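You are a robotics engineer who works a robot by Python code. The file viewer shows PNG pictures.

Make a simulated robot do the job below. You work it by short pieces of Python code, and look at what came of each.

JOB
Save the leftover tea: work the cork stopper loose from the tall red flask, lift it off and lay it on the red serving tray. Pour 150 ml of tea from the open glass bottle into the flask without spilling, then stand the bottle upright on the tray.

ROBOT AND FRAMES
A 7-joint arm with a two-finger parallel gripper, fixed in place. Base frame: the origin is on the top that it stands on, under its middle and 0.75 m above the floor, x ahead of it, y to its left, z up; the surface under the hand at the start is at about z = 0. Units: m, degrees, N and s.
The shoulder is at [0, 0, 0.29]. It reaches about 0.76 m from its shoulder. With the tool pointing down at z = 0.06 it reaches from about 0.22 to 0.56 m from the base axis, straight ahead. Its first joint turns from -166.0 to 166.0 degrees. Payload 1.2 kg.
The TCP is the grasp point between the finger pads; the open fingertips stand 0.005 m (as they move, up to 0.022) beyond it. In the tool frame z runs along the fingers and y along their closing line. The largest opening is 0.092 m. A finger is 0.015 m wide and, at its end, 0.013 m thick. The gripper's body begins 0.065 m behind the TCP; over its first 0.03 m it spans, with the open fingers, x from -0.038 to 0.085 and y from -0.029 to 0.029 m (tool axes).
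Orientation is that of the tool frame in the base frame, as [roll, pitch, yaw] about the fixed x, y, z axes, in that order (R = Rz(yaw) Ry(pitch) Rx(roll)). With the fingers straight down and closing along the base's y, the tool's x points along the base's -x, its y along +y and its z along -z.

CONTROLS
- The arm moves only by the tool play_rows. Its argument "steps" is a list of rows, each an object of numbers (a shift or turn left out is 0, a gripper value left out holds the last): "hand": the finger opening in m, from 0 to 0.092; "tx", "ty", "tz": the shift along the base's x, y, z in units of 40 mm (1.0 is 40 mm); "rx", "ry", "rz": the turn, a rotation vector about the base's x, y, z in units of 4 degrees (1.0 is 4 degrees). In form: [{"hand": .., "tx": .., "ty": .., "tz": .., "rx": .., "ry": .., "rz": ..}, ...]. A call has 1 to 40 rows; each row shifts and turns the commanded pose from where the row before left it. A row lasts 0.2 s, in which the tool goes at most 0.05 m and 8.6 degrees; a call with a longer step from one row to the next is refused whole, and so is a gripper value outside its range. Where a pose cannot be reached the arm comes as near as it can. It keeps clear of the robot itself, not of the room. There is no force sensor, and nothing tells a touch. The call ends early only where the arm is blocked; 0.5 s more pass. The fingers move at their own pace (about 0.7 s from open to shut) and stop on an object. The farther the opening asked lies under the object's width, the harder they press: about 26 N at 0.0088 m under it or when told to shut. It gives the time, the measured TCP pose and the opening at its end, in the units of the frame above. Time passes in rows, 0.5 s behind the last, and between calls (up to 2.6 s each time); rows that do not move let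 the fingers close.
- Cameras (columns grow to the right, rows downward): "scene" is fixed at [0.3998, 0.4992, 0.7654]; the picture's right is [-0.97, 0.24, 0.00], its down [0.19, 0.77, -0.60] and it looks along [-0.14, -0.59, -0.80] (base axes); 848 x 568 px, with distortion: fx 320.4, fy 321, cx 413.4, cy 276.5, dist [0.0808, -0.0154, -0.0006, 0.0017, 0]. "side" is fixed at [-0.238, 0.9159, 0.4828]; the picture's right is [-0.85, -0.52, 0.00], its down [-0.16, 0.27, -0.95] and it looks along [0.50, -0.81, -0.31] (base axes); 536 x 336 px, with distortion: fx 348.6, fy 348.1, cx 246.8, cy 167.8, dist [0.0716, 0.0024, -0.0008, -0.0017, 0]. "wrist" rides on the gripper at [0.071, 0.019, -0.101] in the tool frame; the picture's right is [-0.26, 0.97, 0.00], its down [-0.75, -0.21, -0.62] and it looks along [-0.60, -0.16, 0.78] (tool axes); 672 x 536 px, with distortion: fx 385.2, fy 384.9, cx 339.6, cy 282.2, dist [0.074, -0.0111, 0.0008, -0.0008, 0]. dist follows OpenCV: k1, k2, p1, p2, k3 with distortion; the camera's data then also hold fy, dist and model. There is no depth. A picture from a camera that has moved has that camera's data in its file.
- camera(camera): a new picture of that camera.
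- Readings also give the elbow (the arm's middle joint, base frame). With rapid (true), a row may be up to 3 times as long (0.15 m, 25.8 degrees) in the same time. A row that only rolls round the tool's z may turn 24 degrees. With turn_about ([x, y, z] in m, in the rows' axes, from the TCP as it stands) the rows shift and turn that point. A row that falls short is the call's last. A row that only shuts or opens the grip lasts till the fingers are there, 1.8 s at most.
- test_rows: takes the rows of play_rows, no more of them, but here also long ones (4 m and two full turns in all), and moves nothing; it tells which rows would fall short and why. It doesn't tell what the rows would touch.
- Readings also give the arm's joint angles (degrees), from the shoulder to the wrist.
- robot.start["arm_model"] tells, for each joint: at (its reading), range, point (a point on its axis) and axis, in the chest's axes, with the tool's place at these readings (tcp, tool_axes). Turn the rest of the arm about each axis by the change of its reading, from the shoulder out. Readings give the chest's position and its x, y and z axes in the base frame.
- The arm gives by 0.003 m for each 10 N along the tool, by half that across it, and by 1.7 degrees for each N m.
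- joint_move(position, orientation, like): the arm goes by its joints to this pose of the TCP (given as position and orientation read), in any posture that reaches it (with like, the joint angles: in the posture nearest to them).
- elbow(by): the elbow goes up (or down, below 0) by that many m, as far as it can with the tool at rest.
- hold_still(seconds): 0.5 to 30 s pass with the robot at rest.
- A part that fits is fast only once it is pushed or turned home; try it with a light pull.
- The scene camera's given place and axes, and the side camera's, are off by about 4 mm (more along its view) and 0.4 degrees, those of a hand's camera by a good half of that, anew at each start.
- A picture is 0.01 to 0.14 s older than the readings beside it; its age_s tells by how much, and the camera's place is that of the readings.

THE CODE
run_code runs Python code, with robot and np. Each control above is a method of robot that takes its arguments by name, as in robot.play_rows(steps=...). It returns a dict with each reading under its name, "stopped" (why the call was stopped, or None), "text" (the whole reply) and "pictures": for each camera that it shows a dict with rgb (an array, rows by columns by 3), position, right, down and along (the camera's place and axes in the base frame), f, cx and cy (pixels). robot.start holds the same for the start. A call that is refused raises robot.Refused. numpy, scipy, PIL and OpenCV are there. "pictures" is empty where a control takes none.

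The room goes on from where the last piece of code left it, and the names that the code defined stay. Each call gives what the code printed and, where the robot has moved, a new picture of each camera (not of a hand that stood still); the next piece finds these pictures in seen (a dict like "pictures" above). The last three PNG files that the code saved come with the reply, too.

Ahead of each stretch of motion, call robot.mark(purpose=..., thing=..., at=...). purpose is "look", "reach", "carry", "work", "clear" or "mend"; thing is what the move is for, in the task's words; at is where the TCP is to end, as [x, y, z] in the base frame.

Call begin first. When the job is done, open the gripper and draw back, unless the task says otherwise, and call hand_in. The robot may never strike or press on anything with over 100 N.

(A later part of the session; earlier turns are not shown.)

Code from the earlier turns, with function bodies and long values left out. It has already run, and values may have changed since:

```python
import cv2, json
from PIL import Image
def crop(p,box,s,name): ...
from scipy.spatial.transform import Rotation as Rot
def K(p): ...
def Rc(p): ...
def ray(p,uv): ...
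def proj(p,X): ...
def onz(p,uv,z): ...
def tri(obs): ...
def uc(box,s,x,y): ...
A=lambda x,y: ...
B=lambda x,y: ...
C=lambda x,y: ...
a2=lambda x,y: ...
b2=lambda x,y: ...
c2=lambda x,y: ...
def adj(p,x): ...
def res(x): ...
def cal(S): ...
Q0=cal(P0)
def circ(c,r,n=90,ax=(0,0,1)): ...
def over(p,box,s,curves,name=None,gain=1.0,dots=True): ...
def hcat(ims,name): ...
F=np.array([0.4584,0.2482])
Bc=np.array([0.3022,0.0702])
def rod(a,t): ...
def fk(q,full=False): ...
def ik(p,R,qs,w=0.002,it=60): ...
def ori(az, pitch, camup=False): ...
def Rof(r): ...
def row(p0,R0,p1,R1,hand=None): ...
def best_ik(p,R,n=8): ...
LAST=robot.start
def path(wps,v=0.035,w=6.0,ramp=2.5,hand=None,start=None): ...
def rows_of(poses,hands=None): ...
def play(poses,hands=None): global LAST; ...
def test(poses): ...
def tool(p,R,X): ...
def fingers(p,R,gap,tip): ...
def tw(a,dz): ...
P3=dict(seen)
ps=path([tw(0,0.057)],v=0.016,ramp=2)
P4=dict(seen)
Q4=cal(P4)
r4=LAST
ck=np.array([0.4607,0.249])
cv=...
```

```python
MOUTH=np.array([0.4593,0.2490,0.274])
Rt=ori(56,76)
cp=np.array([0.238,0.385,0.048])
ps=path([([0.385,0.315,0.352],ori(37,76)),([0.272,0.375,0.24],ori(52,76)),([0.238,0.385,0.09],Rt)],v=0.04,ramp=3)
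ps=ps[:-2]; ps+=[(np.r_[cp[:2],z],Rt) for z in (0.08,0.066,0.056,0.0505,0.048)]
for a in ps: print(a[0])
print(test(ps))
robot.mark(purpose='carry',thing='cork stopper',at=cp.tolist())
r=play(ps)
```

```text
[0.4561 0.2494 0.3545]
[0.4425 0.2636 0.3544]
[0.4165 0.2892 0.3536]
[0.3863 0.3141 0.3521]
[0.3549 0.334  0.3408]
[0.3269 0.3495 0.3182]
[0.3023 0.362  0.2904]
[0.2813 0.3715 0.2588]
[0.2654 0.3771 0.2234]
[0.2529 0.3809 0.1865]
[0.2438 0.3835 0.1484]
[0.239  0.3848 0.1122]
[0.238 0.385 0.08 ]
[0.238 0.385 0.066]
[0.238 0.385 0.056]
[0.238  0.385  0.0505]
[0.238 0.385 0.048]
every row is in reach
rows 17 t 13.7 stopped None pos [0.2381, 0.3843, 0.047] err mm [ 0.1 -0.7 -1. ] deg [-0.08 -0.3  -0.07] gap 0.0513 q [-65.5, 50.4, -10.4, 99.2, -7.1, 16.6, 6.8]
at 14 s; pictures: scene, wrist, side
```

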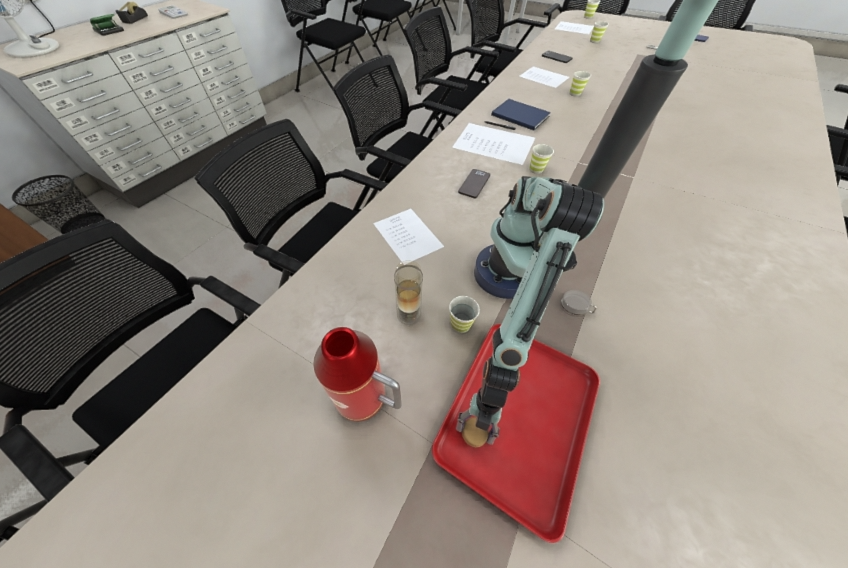

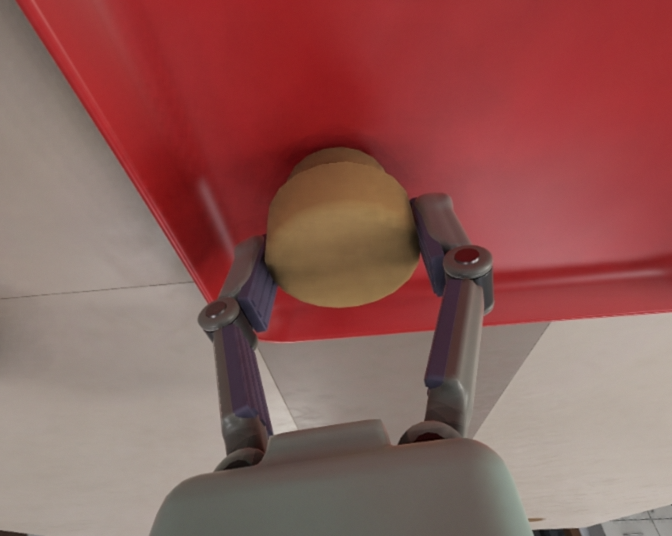

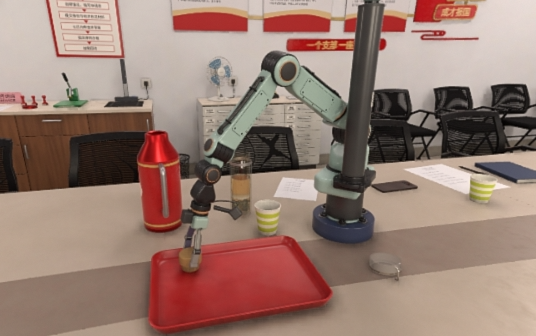

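```python
P5=dict(seen);Q5=cal(P5);r5=LAST
hcat([over(Q4['wrist'],(255,135,435,320),3.5,[]),over(Q5['wrist'],(255,135,435,320),3.5,[])],'a.png')
cv=[circ([0.2385,0.386,z],r,40) for z,r in [(0.045,0.026),(0.004,0.0195)]]
over(Q5['side'],(165,225,215,285),14,cv,'b.png')
def sim(poses,q):
    out=[]
    for p,R in poses:
        q,e=ik(p,R,q); out.append((q,e))
    return out
OBS=dict(bottle=(Bc,0.034,0.195),cup=(np.array([0.1757,0.1303]),0.04,0.083),flask=(F,0.058,0.275),handle=(np.array([0.378,0.311]),0.012,0.21))
def cyl(X,c,r,h):
    dr=np.linalg.norm(X[:,:2]-c,axis=1)-r; dz=X[:,2]-h
    return np.where(dz>0,np.hypot(np.maximum(dr,0),dz),dr)
HB=np.array([[x,y,z] for x in(-.04,0,.04,.088) for y in(-.03,0,.04) for z in(-.065,-.1,-.14) if not(x>.05 and z>-.09)]+[[x,s*y,z] for x in(-.008,.008) for s in(1,-1) for y,z in((.046,.005),(.059,.005),(.065,-.03),(.04,-.055))])
def clear(q,skip=()):
    p,R,P,_=fk(q,True); H=tool(p,R,HB)
    L=np.vstack([np.linspace(P[1],P[3],8),np.linspace(P[3],P[4],8),np.linspace(P[4],P[5],3),np.linspace(P[5],p-R[:,2]*0.12,4)])
    d={k:round(1000*min(cyl(H,*o).min(),cyl(L,*o).min()-0.045)) for k,o in OBS.items() if k not in skip}
    d['table']=round(1000*min(H[:,2].min(),L[:,2].min()-0.045)); return d
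AZB,PB,ZG=72,10,0.11
Rb=ori(AZB,PB); gb=np.r_[Bc,ZG]; hb=np.array([np.cos(np.radians(AZB)),np.sin(np.radians(AZB)),0])
preb=gb-hb*0.085+[0,0,0.015]
wps=[([0.238,0.385,0.12],Rt),([0.27,0.30,0.27],ori(58,62)),([0.31,0.12,0.30],ori(62,38)),([0.285,-0.02,0.235],ori(70,18)),(preb,Rb)]
ps=path(wps,v=0.042,w=6.5,ramp=3)
for (p,R),(q,e) in zip(ps,sim(ps,r5['joint angles'])): print(p,np.round(q),round(e,4),clear(q))
print(test(ps))
```

```text
[0.238  0.385  0.0507] [-65.  50. -10.  99.  -7.  17.   7.] 0.0 {'bottle': 192, 'cup': 118, 'flask': 136, 'handle': 82, 'table': 44}
[0.238  0.385  0.0706] [-65.  47. -11. 100.  -7.  19.   6.] 0.0 {'bottle': 192, 'cup': 126, 'flask': 136, 'handle': 82, 'table': 64}
[0.238  0.385  0.1079] [-66.  41. -11. 100.  -8.  25.   6.] 0.0 {'bottle': 194, 'cup': 149, 'flask': 136, 'handle': 82, 'table': 101}
[0.2394 0.3817 0.1474] [-66.  36. -12. 101.  -8.  29.   6.] 0.0 {'bottle': 194, 'cup': 175, 'flask': 134, 'handle': 79, 'table': 141}
[0.2447 0.3691 0.1849] [-66.  29. -13. 103.  -8.  31.   4.] 0.0 {'bottle': 187, 'cup': 195, 'flask': 123, 'handle': 71, 'table': 178}
[0.2521 0.3505 0.2194] [-65.  22. -15. 107.  -9.  31.   1.] 0.0 {'bottle': 178, 'cup': 213, 'flask': 108, 'handle': 62, 'table': 212}
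[0.261  0.3267 0.25  ] [-63.  15. -17. 111. -10.  30.  -3.] 0.0 {'bottle': 168, 'cup': 229, 'flask': 93, 'handle': 64, 'table': 242}
[0.2714 0.2954 0.2719] [-60.   9. -20. 117. -12.  27.  -8.] 0.0 {'bottle': 153, 'cup': 229, 'flask': 76, 'handle': 81, 'table': 246}
[0.2827 0.2588 0.2829] [-56.   3. -23. 123. -17.  22. -15.] 0.0 {'bottle': 133, 'cup': 227, 'flask': 63, 'handle': 103, 'table': 246}
[0.2934 0.2212 0.2906] [-50.  -0. -28. 128. -24.  19. -23.] 0.0 {'bottle': 120, 'cup': 220, 'flask': 64, 'handle': 130, 'table': 246}
[0.3025 0.1827 0.2961] [-44.  -2. -35. 131. -33.  17. -32.] 0.0 {'bottle': 111, 'cup': 215, 'flask': 78, 'handle': 161, 'table': 246}
[0.3087 0.1434 0.2994] [-37.   0. -43. 133. -46.  16. -41.] 0.0 {'bottle': 101, 'cup': 213, 'flask': 102, 'handle': 186, 'table': 246}
[0.3094 0.1037 0.2989] [-28.   6. -51. 134. -64.  17. -51.] 0.0 {'bottle': 96, 'cup': 211, 'flask': 133, 'handle': 216, 'table': 246}
[0.3051 0.0649 0.2909] [-15.  17. -56. 134. -83.  20. -60.] 0.0 {'bottle': 87, 'cup': 204, 'flask': 166, 'handle': 248, 'table': 246}
[0.2988 0.0279 0.2775] [ 17.  21. -30. 132. -84.  25. -69.] 0.0 {'bottle': 75, 'cup': 196, 'flask': 200, 'handle': 281, 'table': 244}
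[ 0.291  -0.0058  0.2577] [ 39.  29. -13. 129. -84.  31. -76.] 0.0 {'bottle': 70, 'cup': 188, 'flask': 232, 'handle': 312, 'table': 214}
[ 0.2833 -0.02    0.2239] [ 46.  40.  -8. 126. -84.  33. -85.] 0.0 {'bottle': 64, 'cup': 165, 'flask': 247, 'handle': 326, 'table': 168}
[ 0.2793 -0.0185  0.1842] [ 47.  51.  -8. 125. -84.  33. -93.] 0.0 {'bottle': 59, 'cup': 133, 'flask': 246, 'handle': 327, 'table': 121}
[ 0.277  -0.0146  0.1473] [ 47.  59.  -7. 122. -83.  32. -98.] 0.0 {'bottle': 59, 'cup': 107, 'flask': 243, 'handle': 325, 'table': 80}
[ 0.276  -0.0112  0.1276] [  47.   64.   -7.  120.  -82.   31. -101.] 0.0 {'bottle': 57, 'cup': 95, 'flask': 241, 'handle': 322, 'table': 59}
[ 0.2759 -0.0106  0.125 ] [  47.   65.   -7.  120.  -82.   31. -101.] 0.0 {'bottle': 57, 'cup': 94, 'flask': 240, 'handle': 322, 'table': 56}
every row is in reach
at 14 s; pictures: scene, wrist, side, a.png, b.png
```

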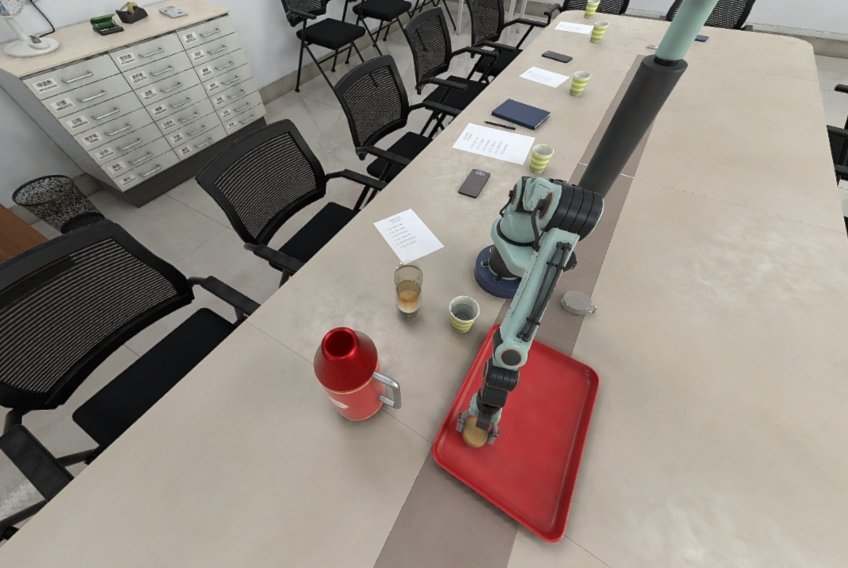

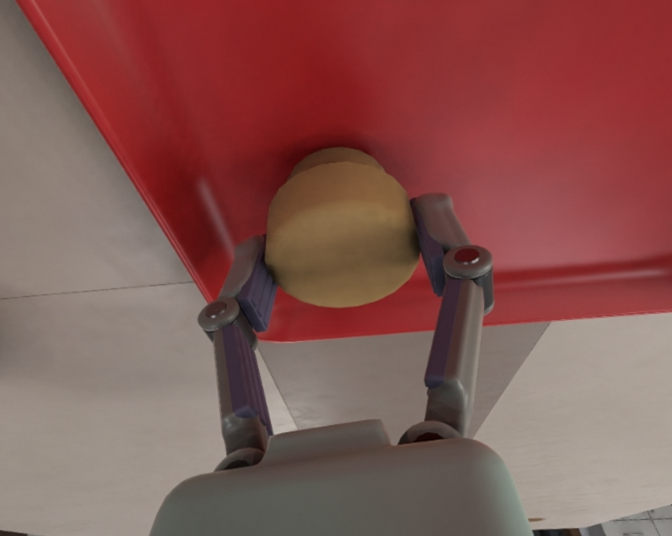

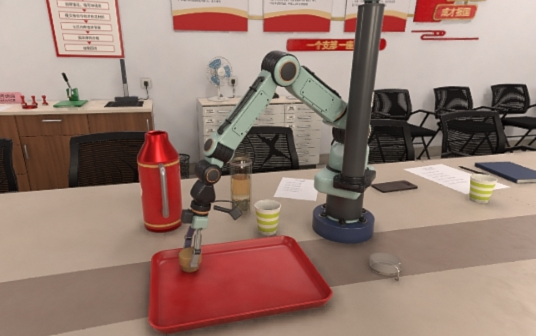

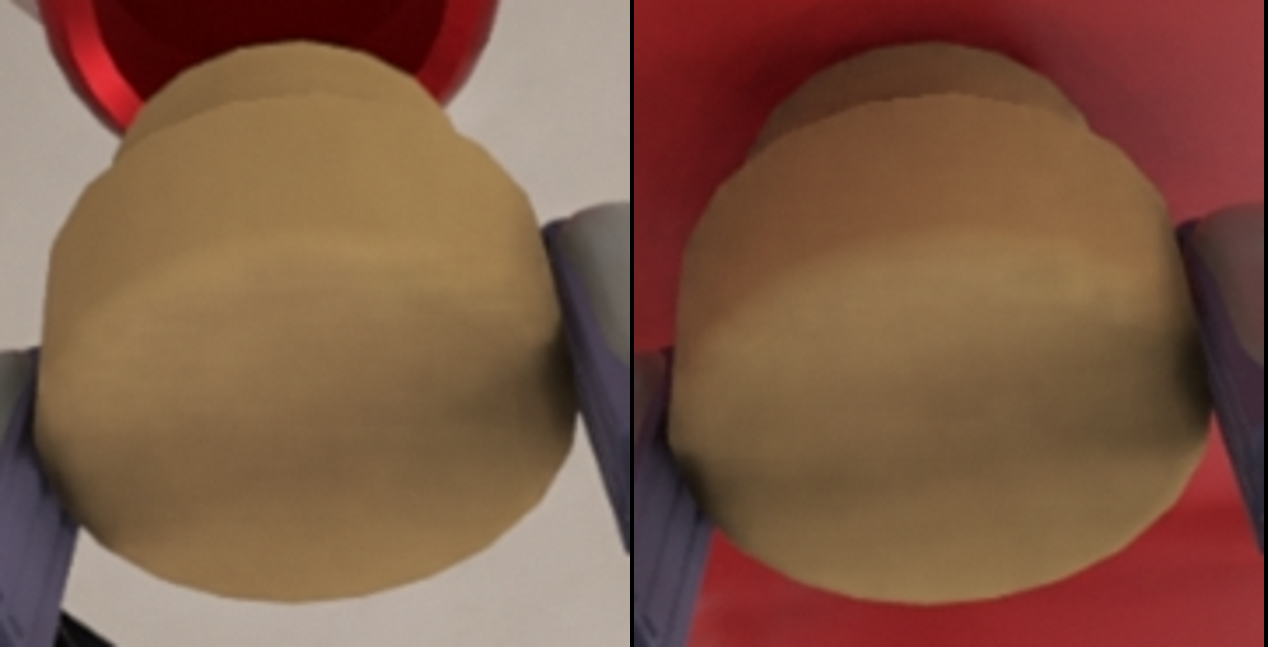

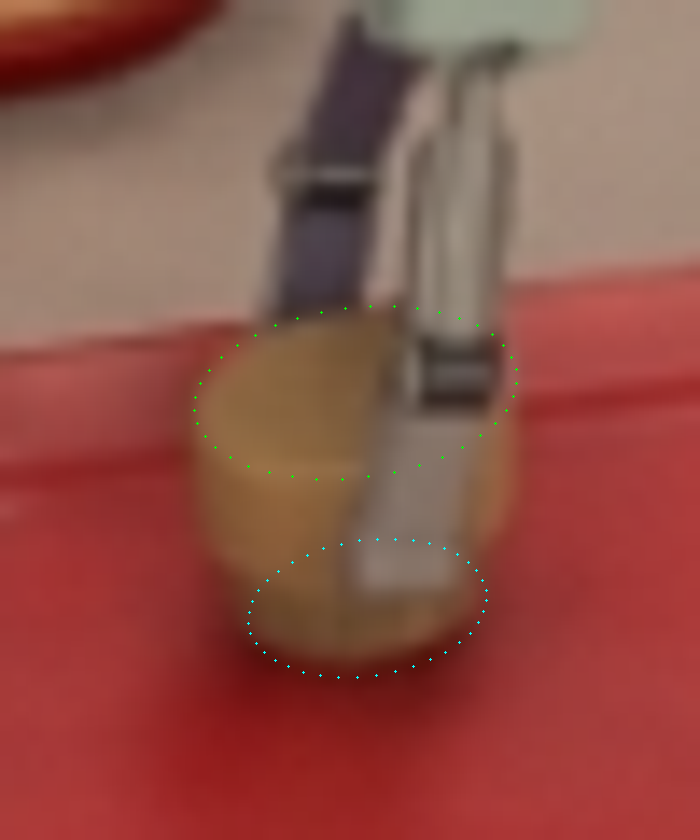

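```python
robot.mark(purpose='clear',thing='cork stopper',at=[0.238,0.385,0.0465])
low=(np.array([0.238,0.385,0.0465]),Rt)
wps=[([0.238,0.385,0.12],Rt),([0.272,0.30,0.27],ori(54,66)),([0.33,0.12,0.305],ori(52,48)),([0.30,-0.025,0.235],ori(66,24)),(preb,Rb)]
ps=path(wps,v=0.036,w=6,ramp=3,start=low)
S=sim(ps,r5['joint angles'])
print(np.abs(np.diff([s[0] for s in S],axis=0)).max(0), min(min(clear(s[0]).values()) for s in S))
t=test([low]+ps);print(t)
assert t=='every row is in reach'
r=play([low,low,low],{1:0.075})
robot.mark(purpose='reach',thing='open glass bottle',at=gb.tolist())
r=play(ps,{5:0.092})
```

```text
[27.6625 12.0431 23.6128  4.235  18.984   4.94    9.6301] 42
every row is in reach
rows 3 t 14.6 stopped None pos [0.238, 0.3848, 0.0458] err mm [ 0.  -0.2 -0.7] deg [-0.03 -0.22 -0.05] gap 0.0749 q [-65.4, 50.5, -10.4, 99.2, -7.1, 16.5, 6.7]
rows 24 t 19.9 stopped None pos [0.2766, -0.0104, 0.1233] err mm [ 0.7  0.2 -1.7] deg [ 0.18 -0.08 -0.1 ] gap 0.0919 q [55.7, 64.3, 4.1, 120.8, -70.9, 33.6, -102.9]
at 20 s; pictures: scene, wrist, side
```

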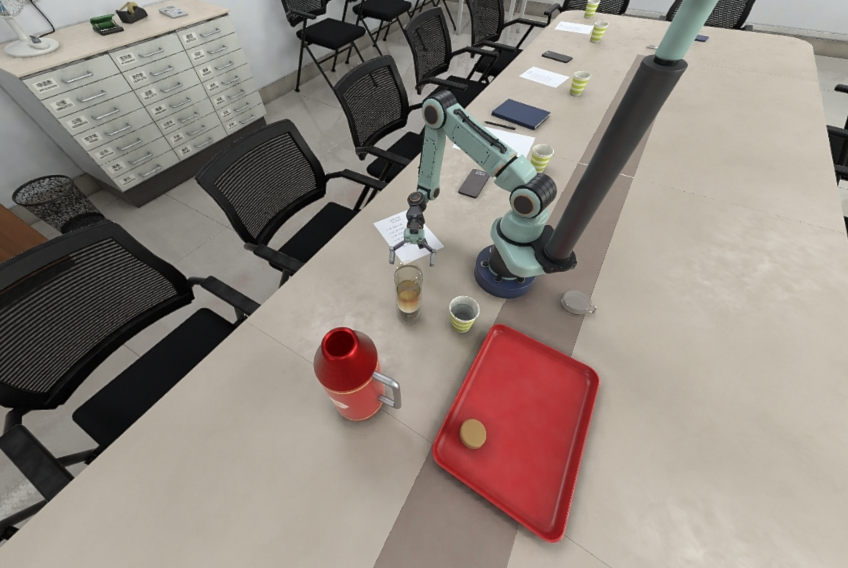

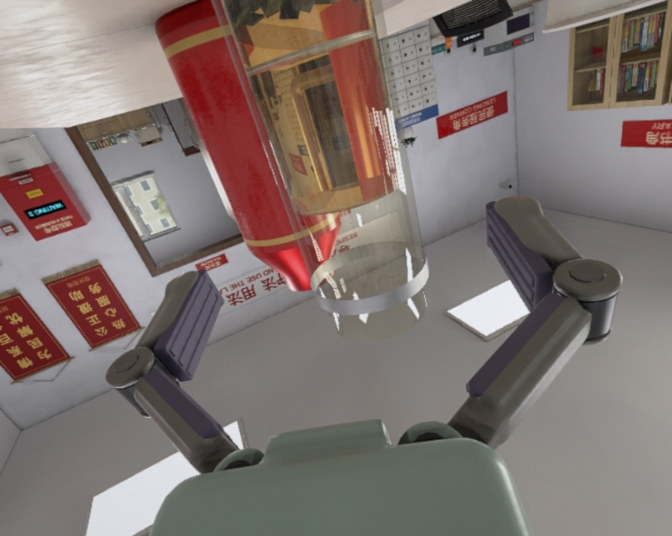

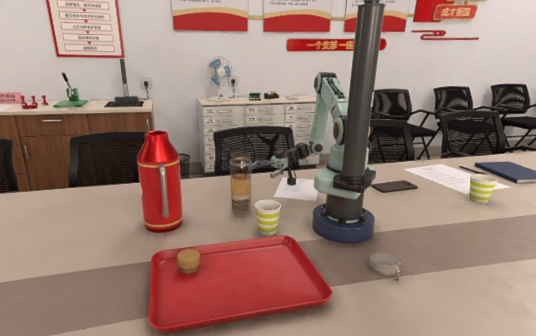

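```python
P6=dict(seen);Q6=cal(P6);r6=LAST
def rect(p,c,ax=(0,0,1),z=(-0.01,0.22),w=0.055,s=5000,gain=1.0,rgb=None):
    """resample onto the plane through the axis (point c, direction ax) that faces the camera"""
    ax=np.array(ax,float);c=np.array(c,float); d=c-p['position']; d-=ax*(d@ax); D=np.linalg.norm(d); d/=D
    rt=np.cross(d,ax); hc=(p['position']-c)@ax
    U,Z=np.meshgrid(np.arange(-w,w,1/s),np.arange(z[1],z[0],-1/s))
    X=c+U.reshape(-1,1)*rt+Z.reshape(-1,1)*ax
    uv=proj(p,X).reshape(*U.shape,2).astype(np.float32)
    im=cv2.remap(np.clip((p['rgb'] if rgb is None else rgb)*gain,0,255).astype(np.uint8),uv[...,0],uv[...,1],cv2.INTER_CUBIC)
    return im,D,hc
def ticks(im,z,w,s):
    im=im.copy()
    for zz in np.arange(np.ceil(z[0]*100)/100,z[1],0.01):
        y=int(round((z[1]-zz)*s)); cv2.line(im,(0,y),(14,y),(0,255,0),1); cv2.putText(im,'%d'%round(zz*1000),(16,y+4),0,0.4,(0,255,0),1)
    for u in np.arange(-0.05,0.051,0.01):
        x=int(round((u+w)*s)); cv2.line(im,(x,0),(x,12),(0,255,0),1)
    return im
z=(0.02,0.23)
im,D,hc=rect(Q6['wrist'],[*Bc,0],z=z,gain=1.25);print(D,hc)
im2,D2,hc2=rect(Q6['side'],[*Bc,0],z=(-0.02,0.21),gain=1.3);print(D2,hc2)
hcat([ticks(im,z,0.055,5000),ticks(im2,(-0.02,0.21),0.055,5000)],'a.png')
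crop(P6['wrist'],(210,0,450,350),3.4,'b.png')
```

```text
0.19780218398009528 0.07092996793645319
1.0071935349613206 0.48245417727698076
at 20 s; pictures: a.png, b.png
```

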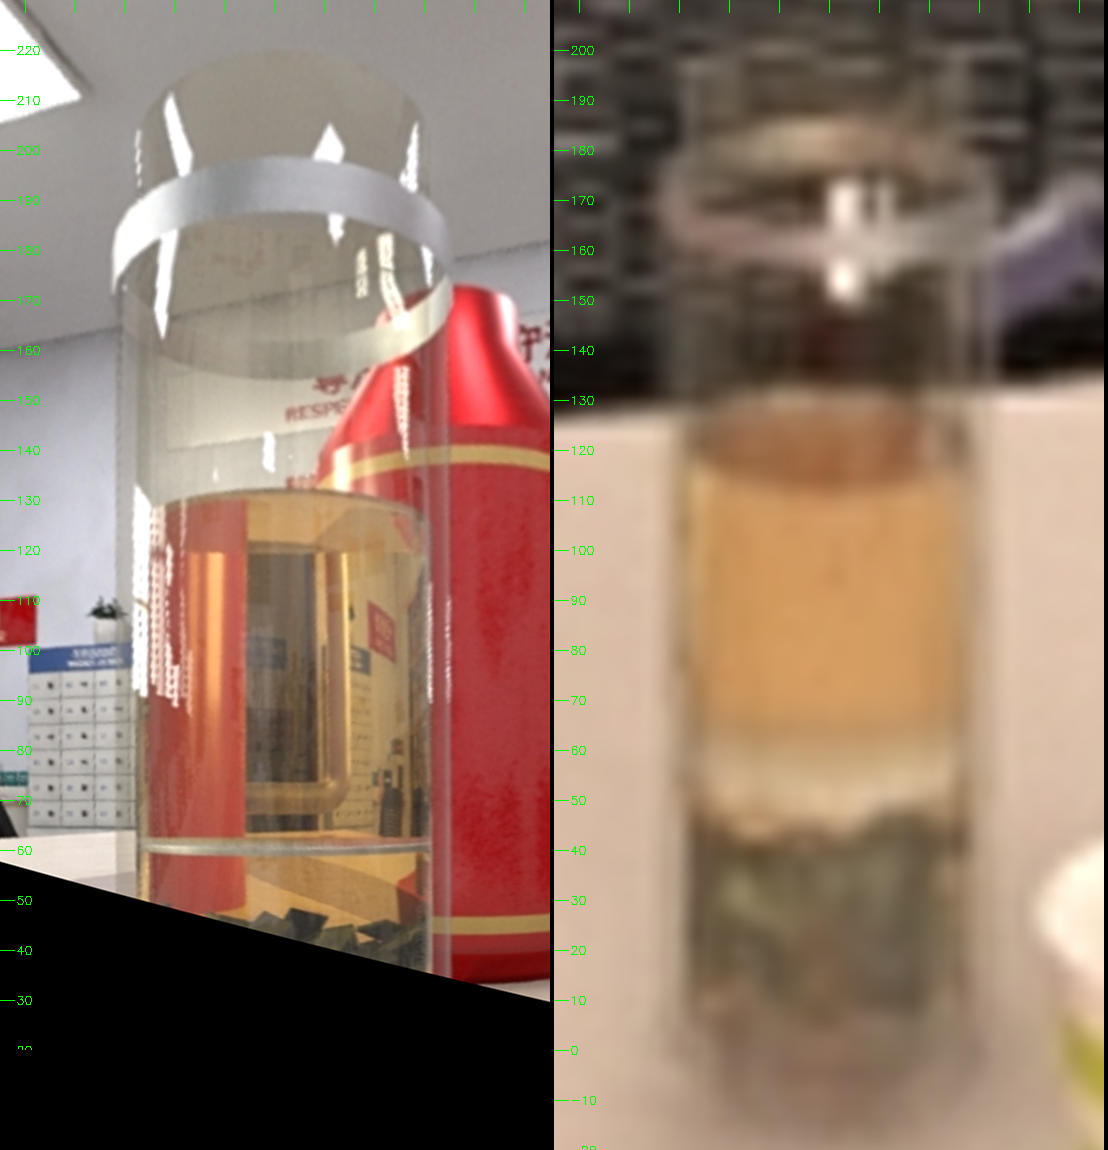

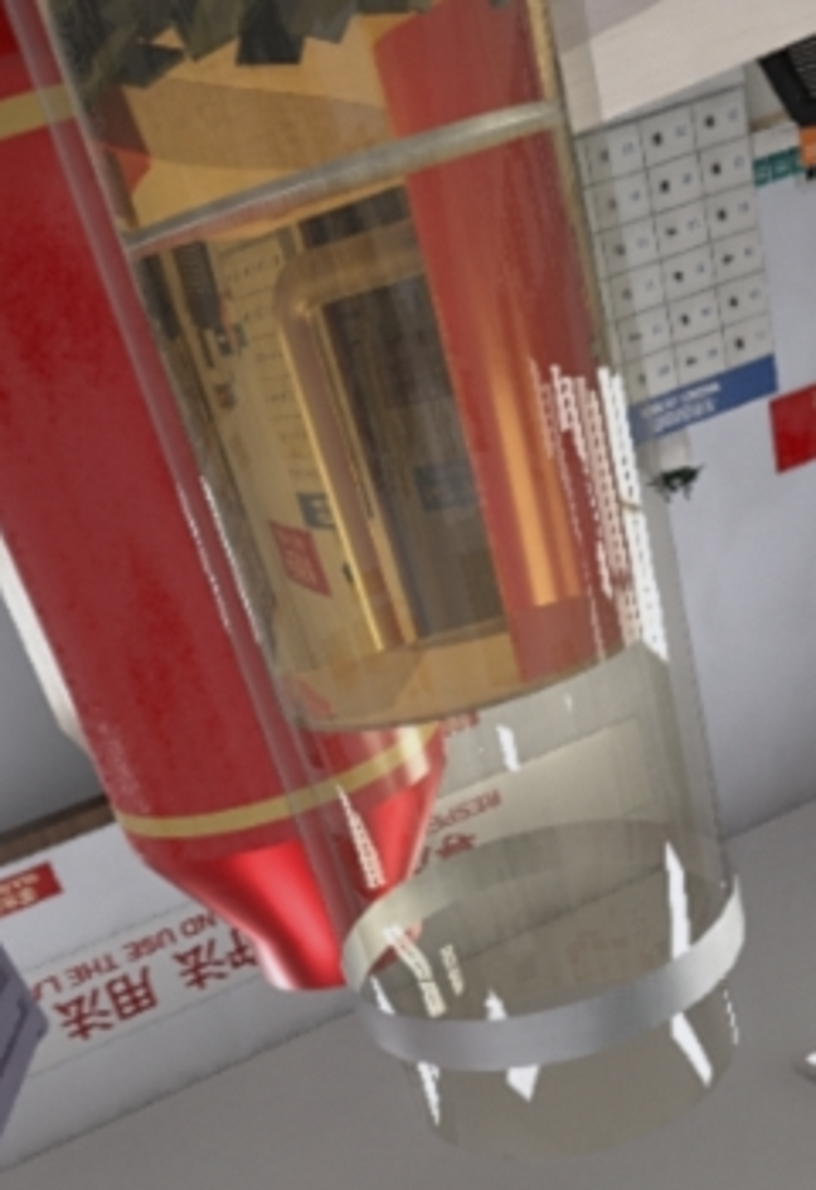

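```python
Bc=np.array([0.3037,0.0697])
gb=np.r_[Bc,ZG+0.001]+hb*0.003
ps=path([(gb,Rb)],v=0.022,ramp=2.5)
n=len(ps); ps+=[ps[-1]]*3
t=test(ps);print(t); assert t=='every row is in reach'
r=play(ps,{n+1:0.053})
```

```text
every row is in reach
rows 10 t 22.5 stopped None pos [0.3044, 0.0726, 0.1109] err mm [-0.2  0.  -0.1] deg [ 0.21  0.   -0.11] gap 0.0652 q [47.0, 68.2, 13.3, 125.0, -62.6, 18.1, -106.5]
at 23 s; pictures: scene, wrist, side
```

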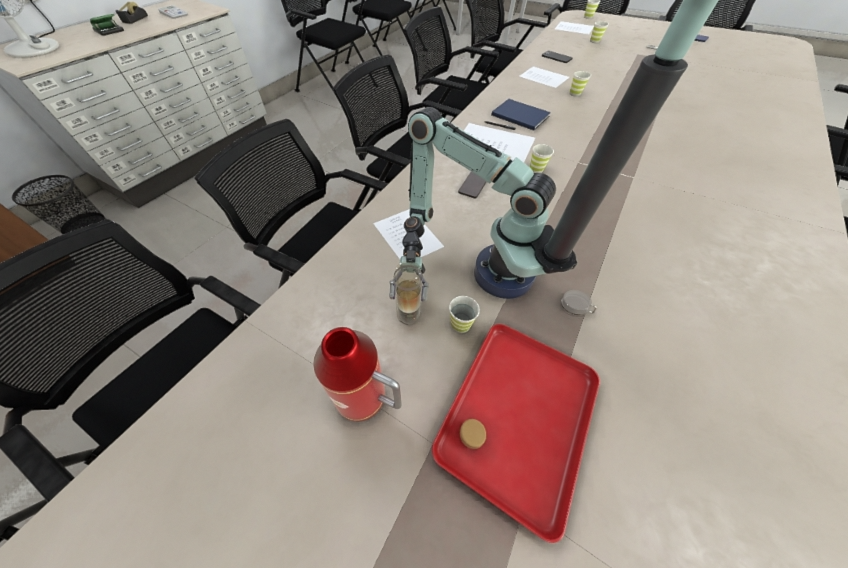

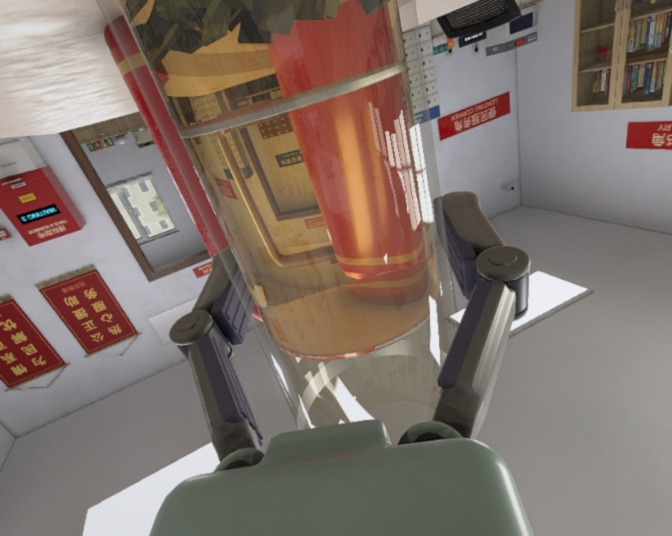

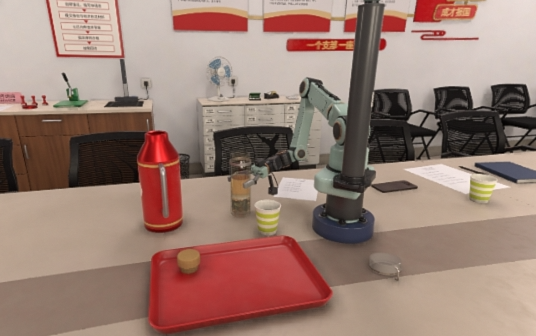

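```python
P7=dict(seen);Q7=cal(P7);r7=LAST
p7=np.array(r7['position']);R7=Rof(r7)
z=(0.03,0.19)
im,D,hc=rect(Q7['wrist'],[*Bc,0],z=z,w=0.05,s=7500,gain=1.3);print(D,hc)
Image.fromarray(ticks(im,z,0.05,7500)).save('a.png')
cv=[circ([*Bc,z],r,50) for z,r in [(0.198,0.029),(0.1727,0.0335),(0.1225,0.029),(0.0615,0.029),(0.0,0.033)]]
hcat([over(Q7['scene'],(385,252,435,332),10,cv),over(Q7['side'],(220,140,262,225),10,cv)],'b.png')
cv=[circ([0.3027,0.0700,z],r,50) for z,r in [(0.198,0.029),(0.1727,0.0335),(0.1225,0.029),(0.0615,0.029),(0.0,0.033)]]
hcat([over(Q0['scene'],(385,252,435,332),11,cv),over(Q0['wrist'],(252,80,334,196),9,cv)],'c.png')
```

```text
0.10988262654699178 0.05872742672260896
at 23 s; pictures: a.png, b.png, c.png
```

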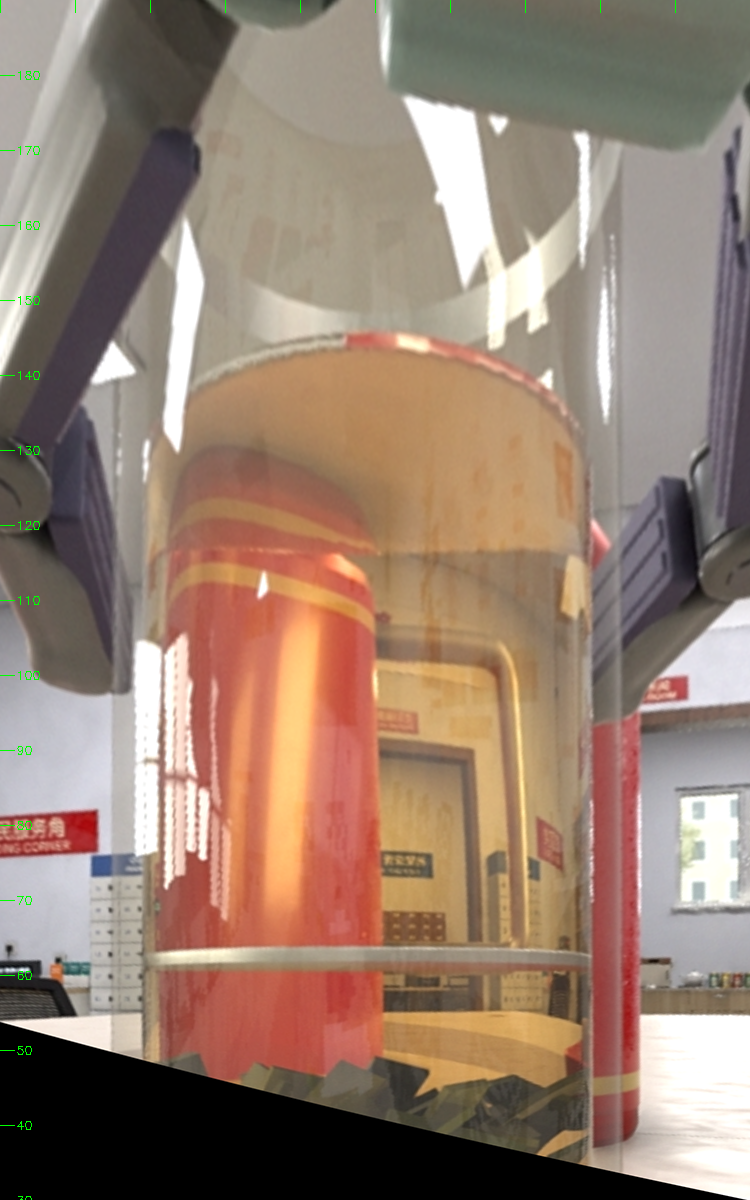

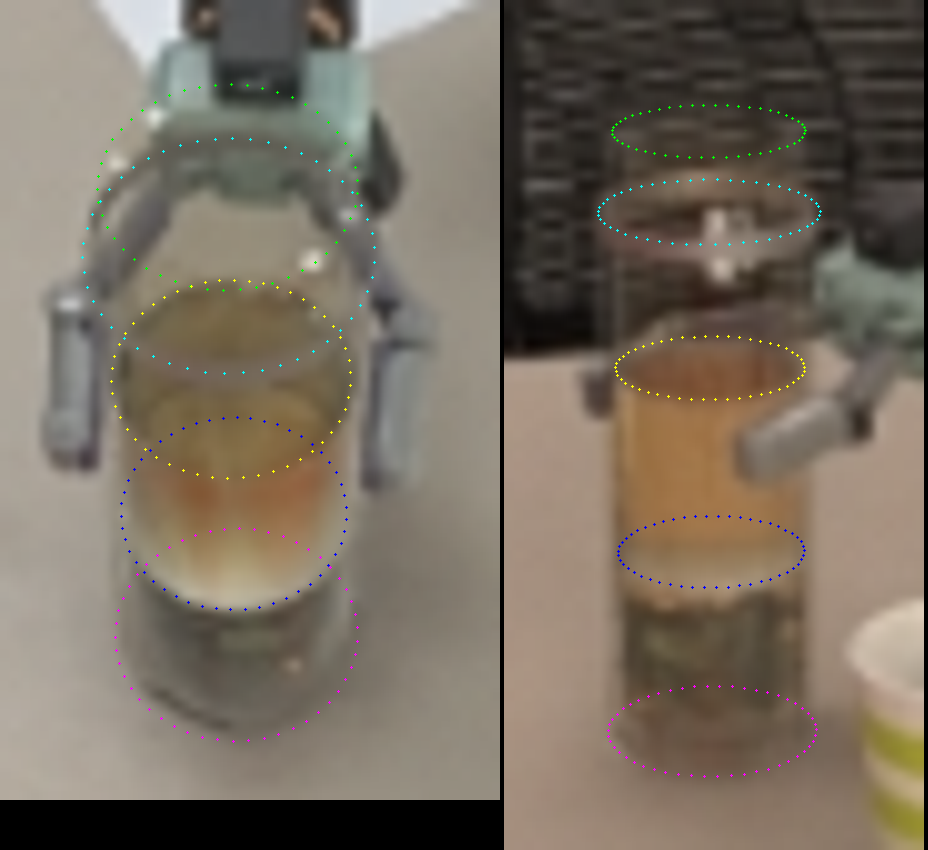

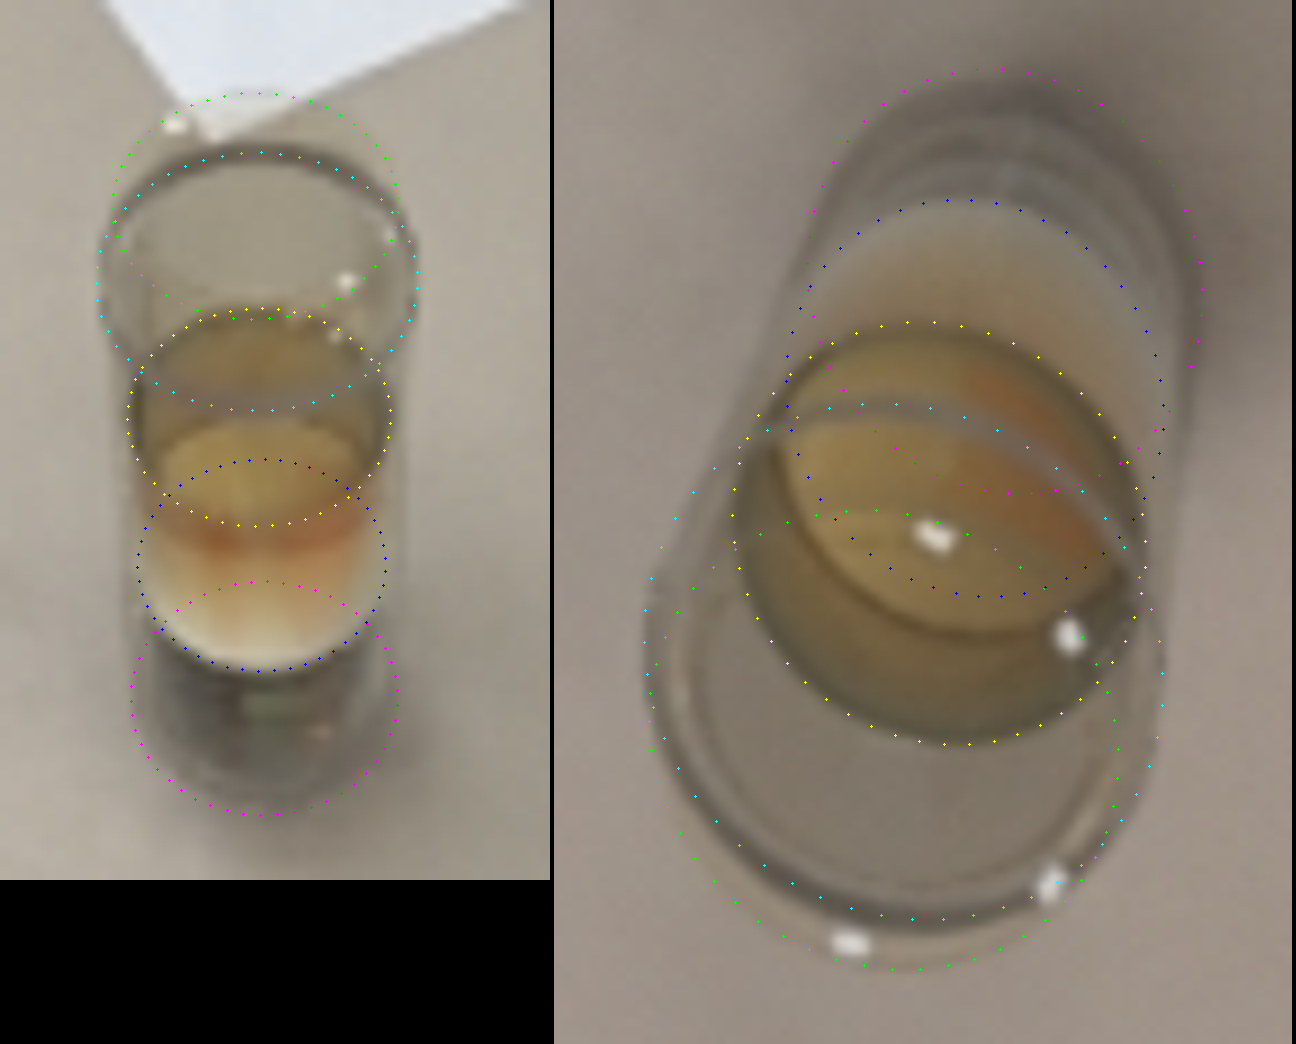

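```python
RI,ZL,ZB,H0=0.02875,0.198,0.019,0.1225
a_t=R7.T@np.array([0,0,1.]); b_t=R7.T@(np.r_[Bc+hb[:2]*0.0013,0]-p7); b_t[1]=0.0+(-a_t[1]*0.111)
e_t=np.array([0,1.,0]); e_t-=a_t*(e_t@a_t); e_t/=np.linalg.norm(e_t)   # side the tea runs to
f_t=np.cross(e_t,a_t)
lip_t=b_t+ZL*a_t+0.029*e_t
print(a_t,b_t,lip_t)
def seg(d,r=RI):
    d=np.clip(d,0,2*r); return r*r*np.arccos((r-d)/r)-(r-d)*np.sqrt(np.maximum(2*r*d-d*d,0))
def vol(th,head=0,zb=ZB,r=RI):
    s=np.linspace(0,ZL-zb,2000); t=np.radians(th)
    return seg((s*np.cos(t)+head)/np.sin(t),r).mean()*(ZL-zb)*1e6
for zb in (0.012,0.019,0.025):
    V0=np.pi*RI**2*(H0-zb)*1e6
    print(zb,round(V0),[(th,round(V0-vol(th,0,zb))) for th in (69,70,72,74,76,77,78,79,80)])
PHI=45
def bpose(th,back,up,phi=None,lat=0.0):
    phi=PHI if phi is None else phi
    h=np.array([np.cos(np.radians(phi)),np.sin(np.radians(phi)),0]); t=np.array([-h[1],h[0],0])
    Rup=np.c_[h,t,[0,0,1]]@np.c_[f_t,e_t,a_t].T
    R=Rot.from_rotvec(-h*np.radians(th)).as_matrix()@Rup
    L=MOUTH-back*t+lat*h+[0,0,up]
    return L-R@lip_t,R
prof=np.array([[0,0.274],[0.027,0.274],[0.030,0.271],[0.031,0.253],[0.056,0.212],[0.058,0.2],[0.058,0]])
pf=np.vstack([np.linspace(a,b,40) for a,b in zip(prof,prof[1:])])
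BP=np.vstack([circ(b_t+z*a_t,r,48,a_t) for z,r in [(0.198,.0295),(0.188,.0295),(0.1775,.0338),(0.168,.0338)]+[(z,.033) for z in np.arange(0,0.165,0.015)]])
HG=np.array([[x,s*y,z] for x in(-.009,.009) for s in(1,-1) for y,z in((.033,.015),(.046,.015),(.052,-.022),(.035,-.055))]+[h for h in HB.tolist() if h[2]<-0.06])
def fclear(p,R):
    out=[]
    for S in (BP,HG):
        X=tool(p,R,S); rz=np.c_[np.linalg.norm(X[:,:2]-MOUTH[:2],axis=1),X[:,2]]
        d=np.linalg.norm(rz[:,None]-pf[None],axis=2).min(1)
        ins=(rz[:,1]<0.274)&(rz[:,0]<np.interp(rz[:,1],prof[:0:-1,1],prof[:0:-1,0]))
        out.append(round(1000*np.where(ins,-d,d).min(),1))
    return out
for th,back,up in [(40,.04,.05),(55,.02,.04),(62,.011,.027),(66,.009,.022),(69,.008,.019),(74,.008,.016),(79,.008,.014)]:
    print(th,bpose(th,back,up)[0],fclear(*bpose(th,back,up)))
def upright(xy,z,phi,th=0):
    p,R=bpose(th,0,0,phi); return np.r_[xy,z],R
wps=[upright([0.309,0.074],0.15,72),upright([0.385,0.085],0.235,62,6),upright([0.485,0.135],0.285,50,32),bpose(55,.021,.039),bpose(62,.010,.028)]
ps=path(wps,v=0.022,w=3.5,ramp=4)
S=sim(ps,r7['joint angles'])
for (p,R),(q,e) in zip(ps,S): print(p,round(np.degrees(np.arccos((R@a_t)[2])),1),np.round(q),round(e,4),fclear(p,R))
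more=[bpose(th,.008,.016) for th in (68,74,80,83)]
print([np.round(s[0]) for s in sim(more,S[-1][0])])
print(len(ps),test(ps+more))
```

```text
[-0.9854  0.0012 -0.1702] [ 0.1096 -0.0001  0.0172] [-0.0855  0.0291 -0.0165]
0.012 287 [(69, -2), (70, 9), (72, 34), (74, 64), (76, 97), (77, 114), (78, 131), (79, 148), (80, 165)]
0.019 269 [(69, -2), (70, 9), (72, 34), (74, 63), (76, 94), (77, 110), (78, 126), (79, 141), (80, 157)]
0.025 253 [(69, -2), (70, 9), (72, 34), (74, 62), (76, 91), (77, 106), (78, 121), (79, 136), (80, 150)]
40 [0.5441 0.1666 0.2759] [np.float64(37.2), np.float64(35.1)]
55 [0.5368 0.1738 0.2878] [np.float64(24.1), np.float64(33.2)]
62 [0.5323 0.1784 0.2857] [np.float64(12.0), np.float64(28.2)]
66 [0.5315 0.1792 0.2871] [np.float64(9.2), np.float64(29.1)]
69 [0.531  0.1797 0.2889] [np.float64(7.2), np.float64(30.5)]
74 [0.531  0.1797 0.2939] [np.float64(5.8), np.float64(35.1)]
79 [0.5305 0.1802 0.2998] [np.float64(5.4), np.float64(39.4)]
[0.3046 0.0726 0.1118] 0.2 [  47.   68.   13.  125.  -62.   18. -106.] 0.0 [np.float64(144.2), np.float64(146.6)]
[0.3048 0.0727 0.1184] 0.1 [  47.   67.   14.  126.  -63.   18. -106.] 0.0 [np.float64(144.0), np.float64(146.4)]
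[0.3062 0.0732 0.133 ] 0.1 [  47.   64.   14.  127.  -63.   18. -104.] 0.0 [np.float64(142.9), np.float64(145.3)]
[0.3097 0.0742 0.1531] 0.0 [  48.   60.   16.  128.  -63.   18. -101.] 0.0 [np.float64(140.3), np.float64(142.7)]
[0.3185 0.0755 0.1722] 0.5 [ 48.  56.  17. 129. -64.  17. -98.] 0.0 [np.float64(133.8), np.float64(137.9)]
[0.3313 0.0771 0.1891] 1.3 [ 47.  53.  19. 129. -64.  14. -94.] 0.0 [np.float64(124.5), np.float64(132.0)]
[0.3462 0.0789 0.2042] 2.4 [ 47.  51.  21. 128. -64.  11. -91.] 0.0 [np.float64(114.5), np.float64(126.8)]
[0.3621 0.081  0.218 ] 3.8 [ 46.  48.  23. 127. -64.   8. -89.] 0.0 [np.float64(104.6), np.float64(122.2)]
[0.3789 0.0837 0.2307] 5.3 [ 45.  46.  24. 126. -63.   5. -86.] 0.0 [np.float64(94.6), np.float64(115.9)]
[0.396  0.088  0.2425] 7.5 [ 44.  45.  25. 124. -62.   1. -84.] 0.0 [np.float64(84.6), np.float64(103.3)]
[0.4111 0.0935 0.2524] 10.3 [ 42.  43.  27. 123. -61.  -3. -84.] 0.0 [np.float64(75.8), np.float64(91.1)]
[0.424  0.0993 0.2604] 13.3 [ 40.  42.  27. 122. -59.  -6. -84.] 0.0 [np.float64(69.1), np.float64(80.4)]
[0.4358 0.1053 0.2671] 16.3 [ 39.  41.  28. 121. -57.  -9. -84.] 0.0 [np.float64(64.4), np.float64(71.6)]
[0.4466 0.1114 0.2728] 19.4 [ 37.  40.  29. 119. -55. -12. -84.] 0.0 [np.float64(60.8), np.float64(64.4)]
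[0.4569 0.1175 0.2775] 22.6 [ 35.  40.  29. 118. -53. -14. -85.] 0.0 [np.float64(58.2), np.float64(58.0)]
[0.4667 0.1235 0.2812] 25.8 [ 33.  40.  29. 117. -51. -17. -86.] 0.0 [np.float64(56.7), np.float64(52.3)]
[0.4762 0.1295 0.2838] 29.0 [ 31.  40.  30. 116. -49. -19. -87.] 0.0 [np.float64(55.8), np.float64(47.4)]
[0.4856 0.1354 0.285 ] 32.2 [ 29.  40.  30. 114. -46. -21. -88.] 0.0 [np.float64(52.1), np.float64(43.2)]
[0.4954 0.1413 0.2855] 35.4 [ 27.  41.  30. 113. -44. -23. -90.] 0.0 [np.float64(47.5), np.float64(39.1)]
[0.5055 0.1474 0.2859] 38.7 [ 25.  41.  30. 111. -42. -25. -91.] 0.0 [np.float64(42.8), np.float64(36.8)]
[0.5153 0.1534 0.2862] 41.9 [ 23.  42.  30. 109. -40. -27. -92.] 0.0 [np.float64(39.0), np.float64(36.6)]
[0.5241 0.1591 0.2865] 45.2 [ 21.  43.  30. 107. -38. -28. -94.] 0.0 [np.float64(35.7), np.float64(37.9)]
[0.5312 0.1645 0.2866] 48.5 [ 20.  43.  29. 106. -36. -30. -96.] 0.0 [np.float64(31.8), np.float64(37.5)]
[0.536  0.1694 0.2868] 51.9 [ 18.  44.  29. 105. -34. -31. -98.] 0.0 [np.float64(27.9), np.float64(35.4)]
[0.5375 0.1734 0.2868] 55.2 [  17.   44.   29.  105.  -34.  -32. -101.] 0.0 [np.float64(23.6), np.float64(33.4)]
[0.5359 0.1765 0.2868] 58.5 [  16.   44.   28.  105.  -34.  -34. -104.] 0.0 [np.float64(18.5), np.float64(31.0)]
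[0.5333 0.1783 0.2867] 60.8 [  16.   44.   28.  106.  -34.  -35. -106.] 0.0 [np.float64(14.3), np.float64(29.0)]
[0.5318 0.179  0.2867] 61.9 [  16.   43.   28.  106.  -34.  -35. -108.] 0.0 [np.float64(12.4), np.float64(28.0)]
[0.5316 0.1791 0.2867] 62.0 [  16.   43.   28.  106.  -34.  -35. -108.] 0.0 [np.float64(12.2), np.float64(27.9)]
[array([  15.,   44.,   26.,  107.,  -36.,  -37., -115.]), array([  14.,   43.,   26.,  107.,  -36.,  -38., -119.]), array([  13.,   41.,   25.,  107.,  -36.,  -39., -124.]), array([  13.,   41.,   24.,  107.,  -37.,  -39., -127.])]
29 every row is in reach
at 23 s; pictures: scene, wrist, side
```

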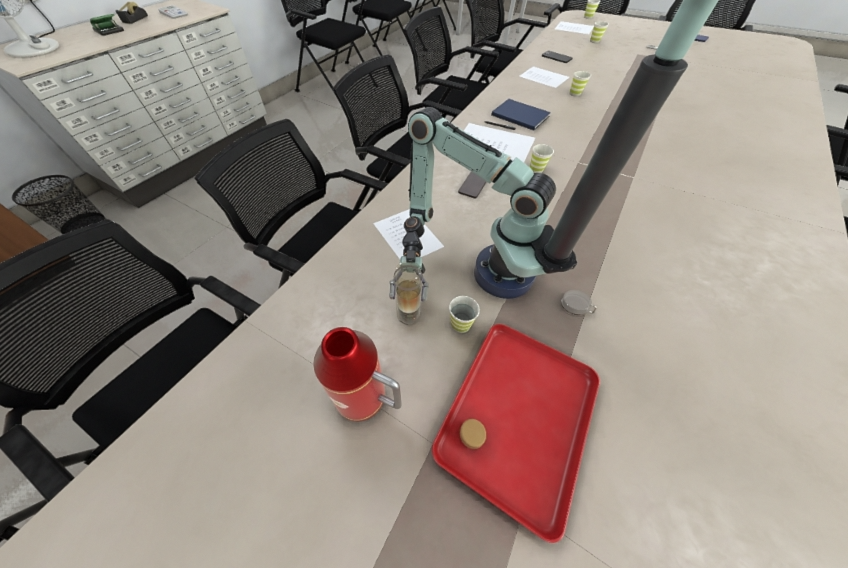

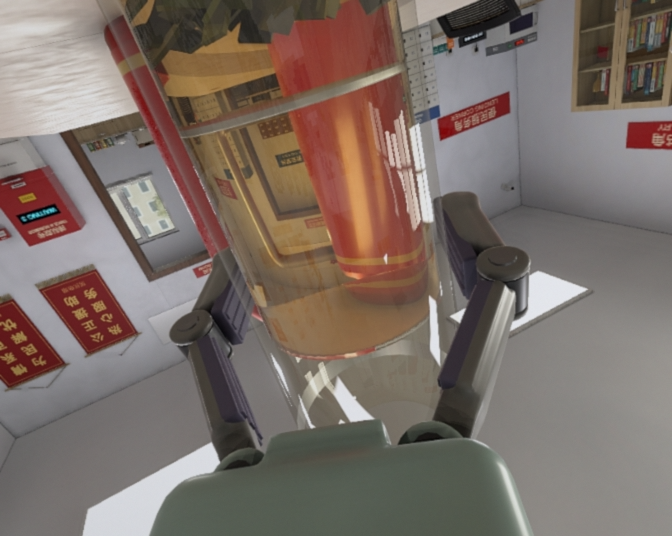

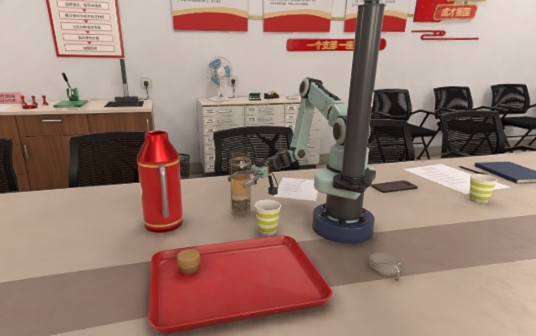

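```python
wps=[upright([0.309,0.074],0.15,72),upright([0.385,0.085],0.235,62,6),upright([0.485,0.137],0.285,50,31),bpose(55,.016,.037)]
ps=path(wps,v=0.022,w=3.5,ramp=4.5)
print(len(ps),min(min(fclear(*a)) for a in ps))
t=test(ps);print(t); assert t=='every row is in reach'
robot.mark(purpose='carry',thing='open glass bottle',at=ps[-1][0].tolist())
r=play(ps)
```

```text
27 19.3
every row is in reach
rows 27 t 28.2 stopped None pos [0.5345, 0.1774, 0.2848] err mm [0.5 0.7 0. ] deg [ 0.32 -0.1   0.04] gap 0.0652 q [16.2, 44.0, 27.9, 105.3, -34.4, -33.3, -100.6]
at 28 s; pictures: scene, wrist, side
```

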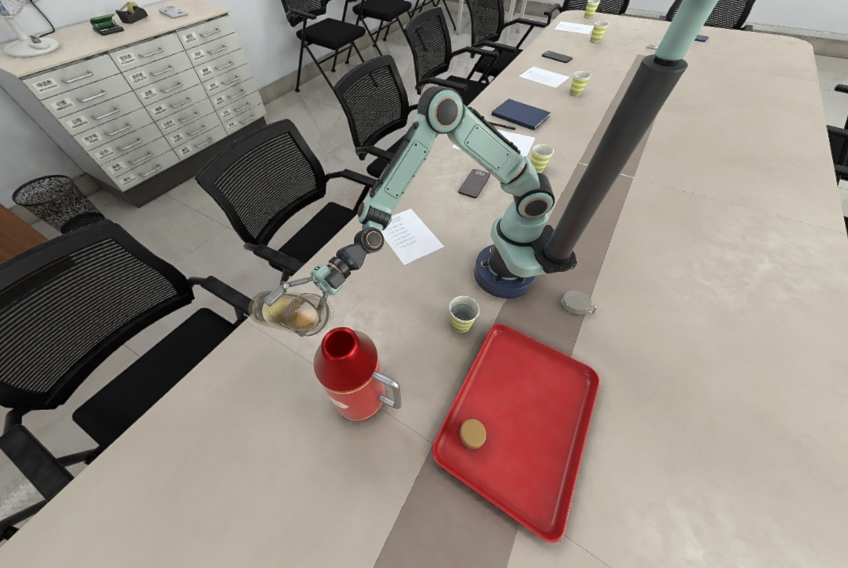

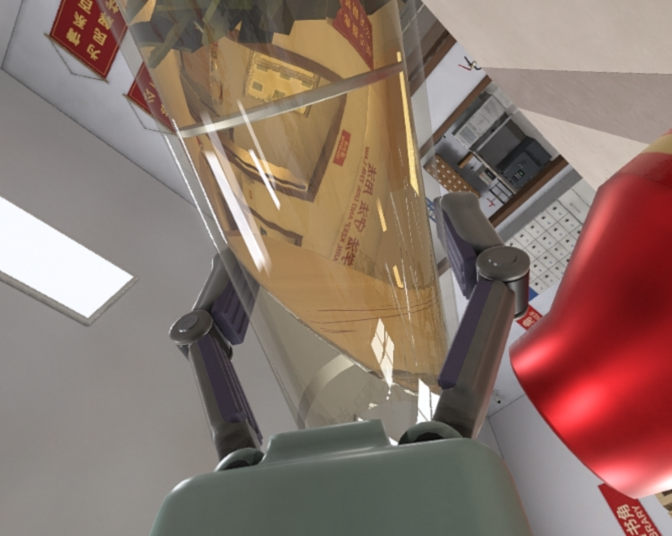

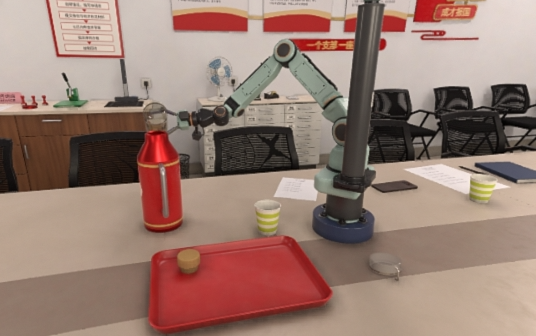

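```python
P8=dict(seen);Q8=cal(P8);r8=LAST
def bcurves(r,level=None):
    p=np.array(r['position']);R=Rof(r)
    cv=[tool(p,R,circ(b_t+z*a_t,rr,70,a_t)) for z,rr in [(0.198,0.029),(0.1727,0.0335),(0.0616,0.029)]]
    cv.append(circ(MOUTH,0.0235,50))
    if level is not None: cv.append(surf(p,R,level))
    return cv
def surf(p,R,zw):
    ang=np.linspace(0,2*np.pi,160)[:,None]; ring=tool(p,R,b_t+RI*(np.cos(ang)*e_t+np.sin(ang)*f_t)); a=R@a_t
    s=(zw-ring[:,2])/a[2]; m=(s>ZB)&(s<ZL); return (ring+s[:,None]*a)[m]
def tilt(r): return np.degrees(np.arccos((Rof(r)@a_t)[2]))
p8=np.array(r8['position']);R8=Rof(r8); print(tilt(r8),tool(p8,R8,lip_t)-MOUTH)
cv=bcurves(r8,tool(p8,R8,b_t+H0*a_t)[0,2])
hcat([over(Q8['side'],(130,90,190,150),10,cv),over(Q8['scene'],(280,280,370,370),8,cv)],'a.png')
over(Q8['wrist'],(100,0,672,500),2.2,cv,'b.png')
hcat([over(Q7['wrist'],(110,0,450,200),2.2,bcurves(r7)),over(Q8['wrist'],(110,0,450,200),2.2,bcurves(r8))],'c.png')
```

```text
54.841325668728935 [[ 0.0117 -0.0108  0.0372]]
at 28 s; pictures: a.png, b.png, c.png
```

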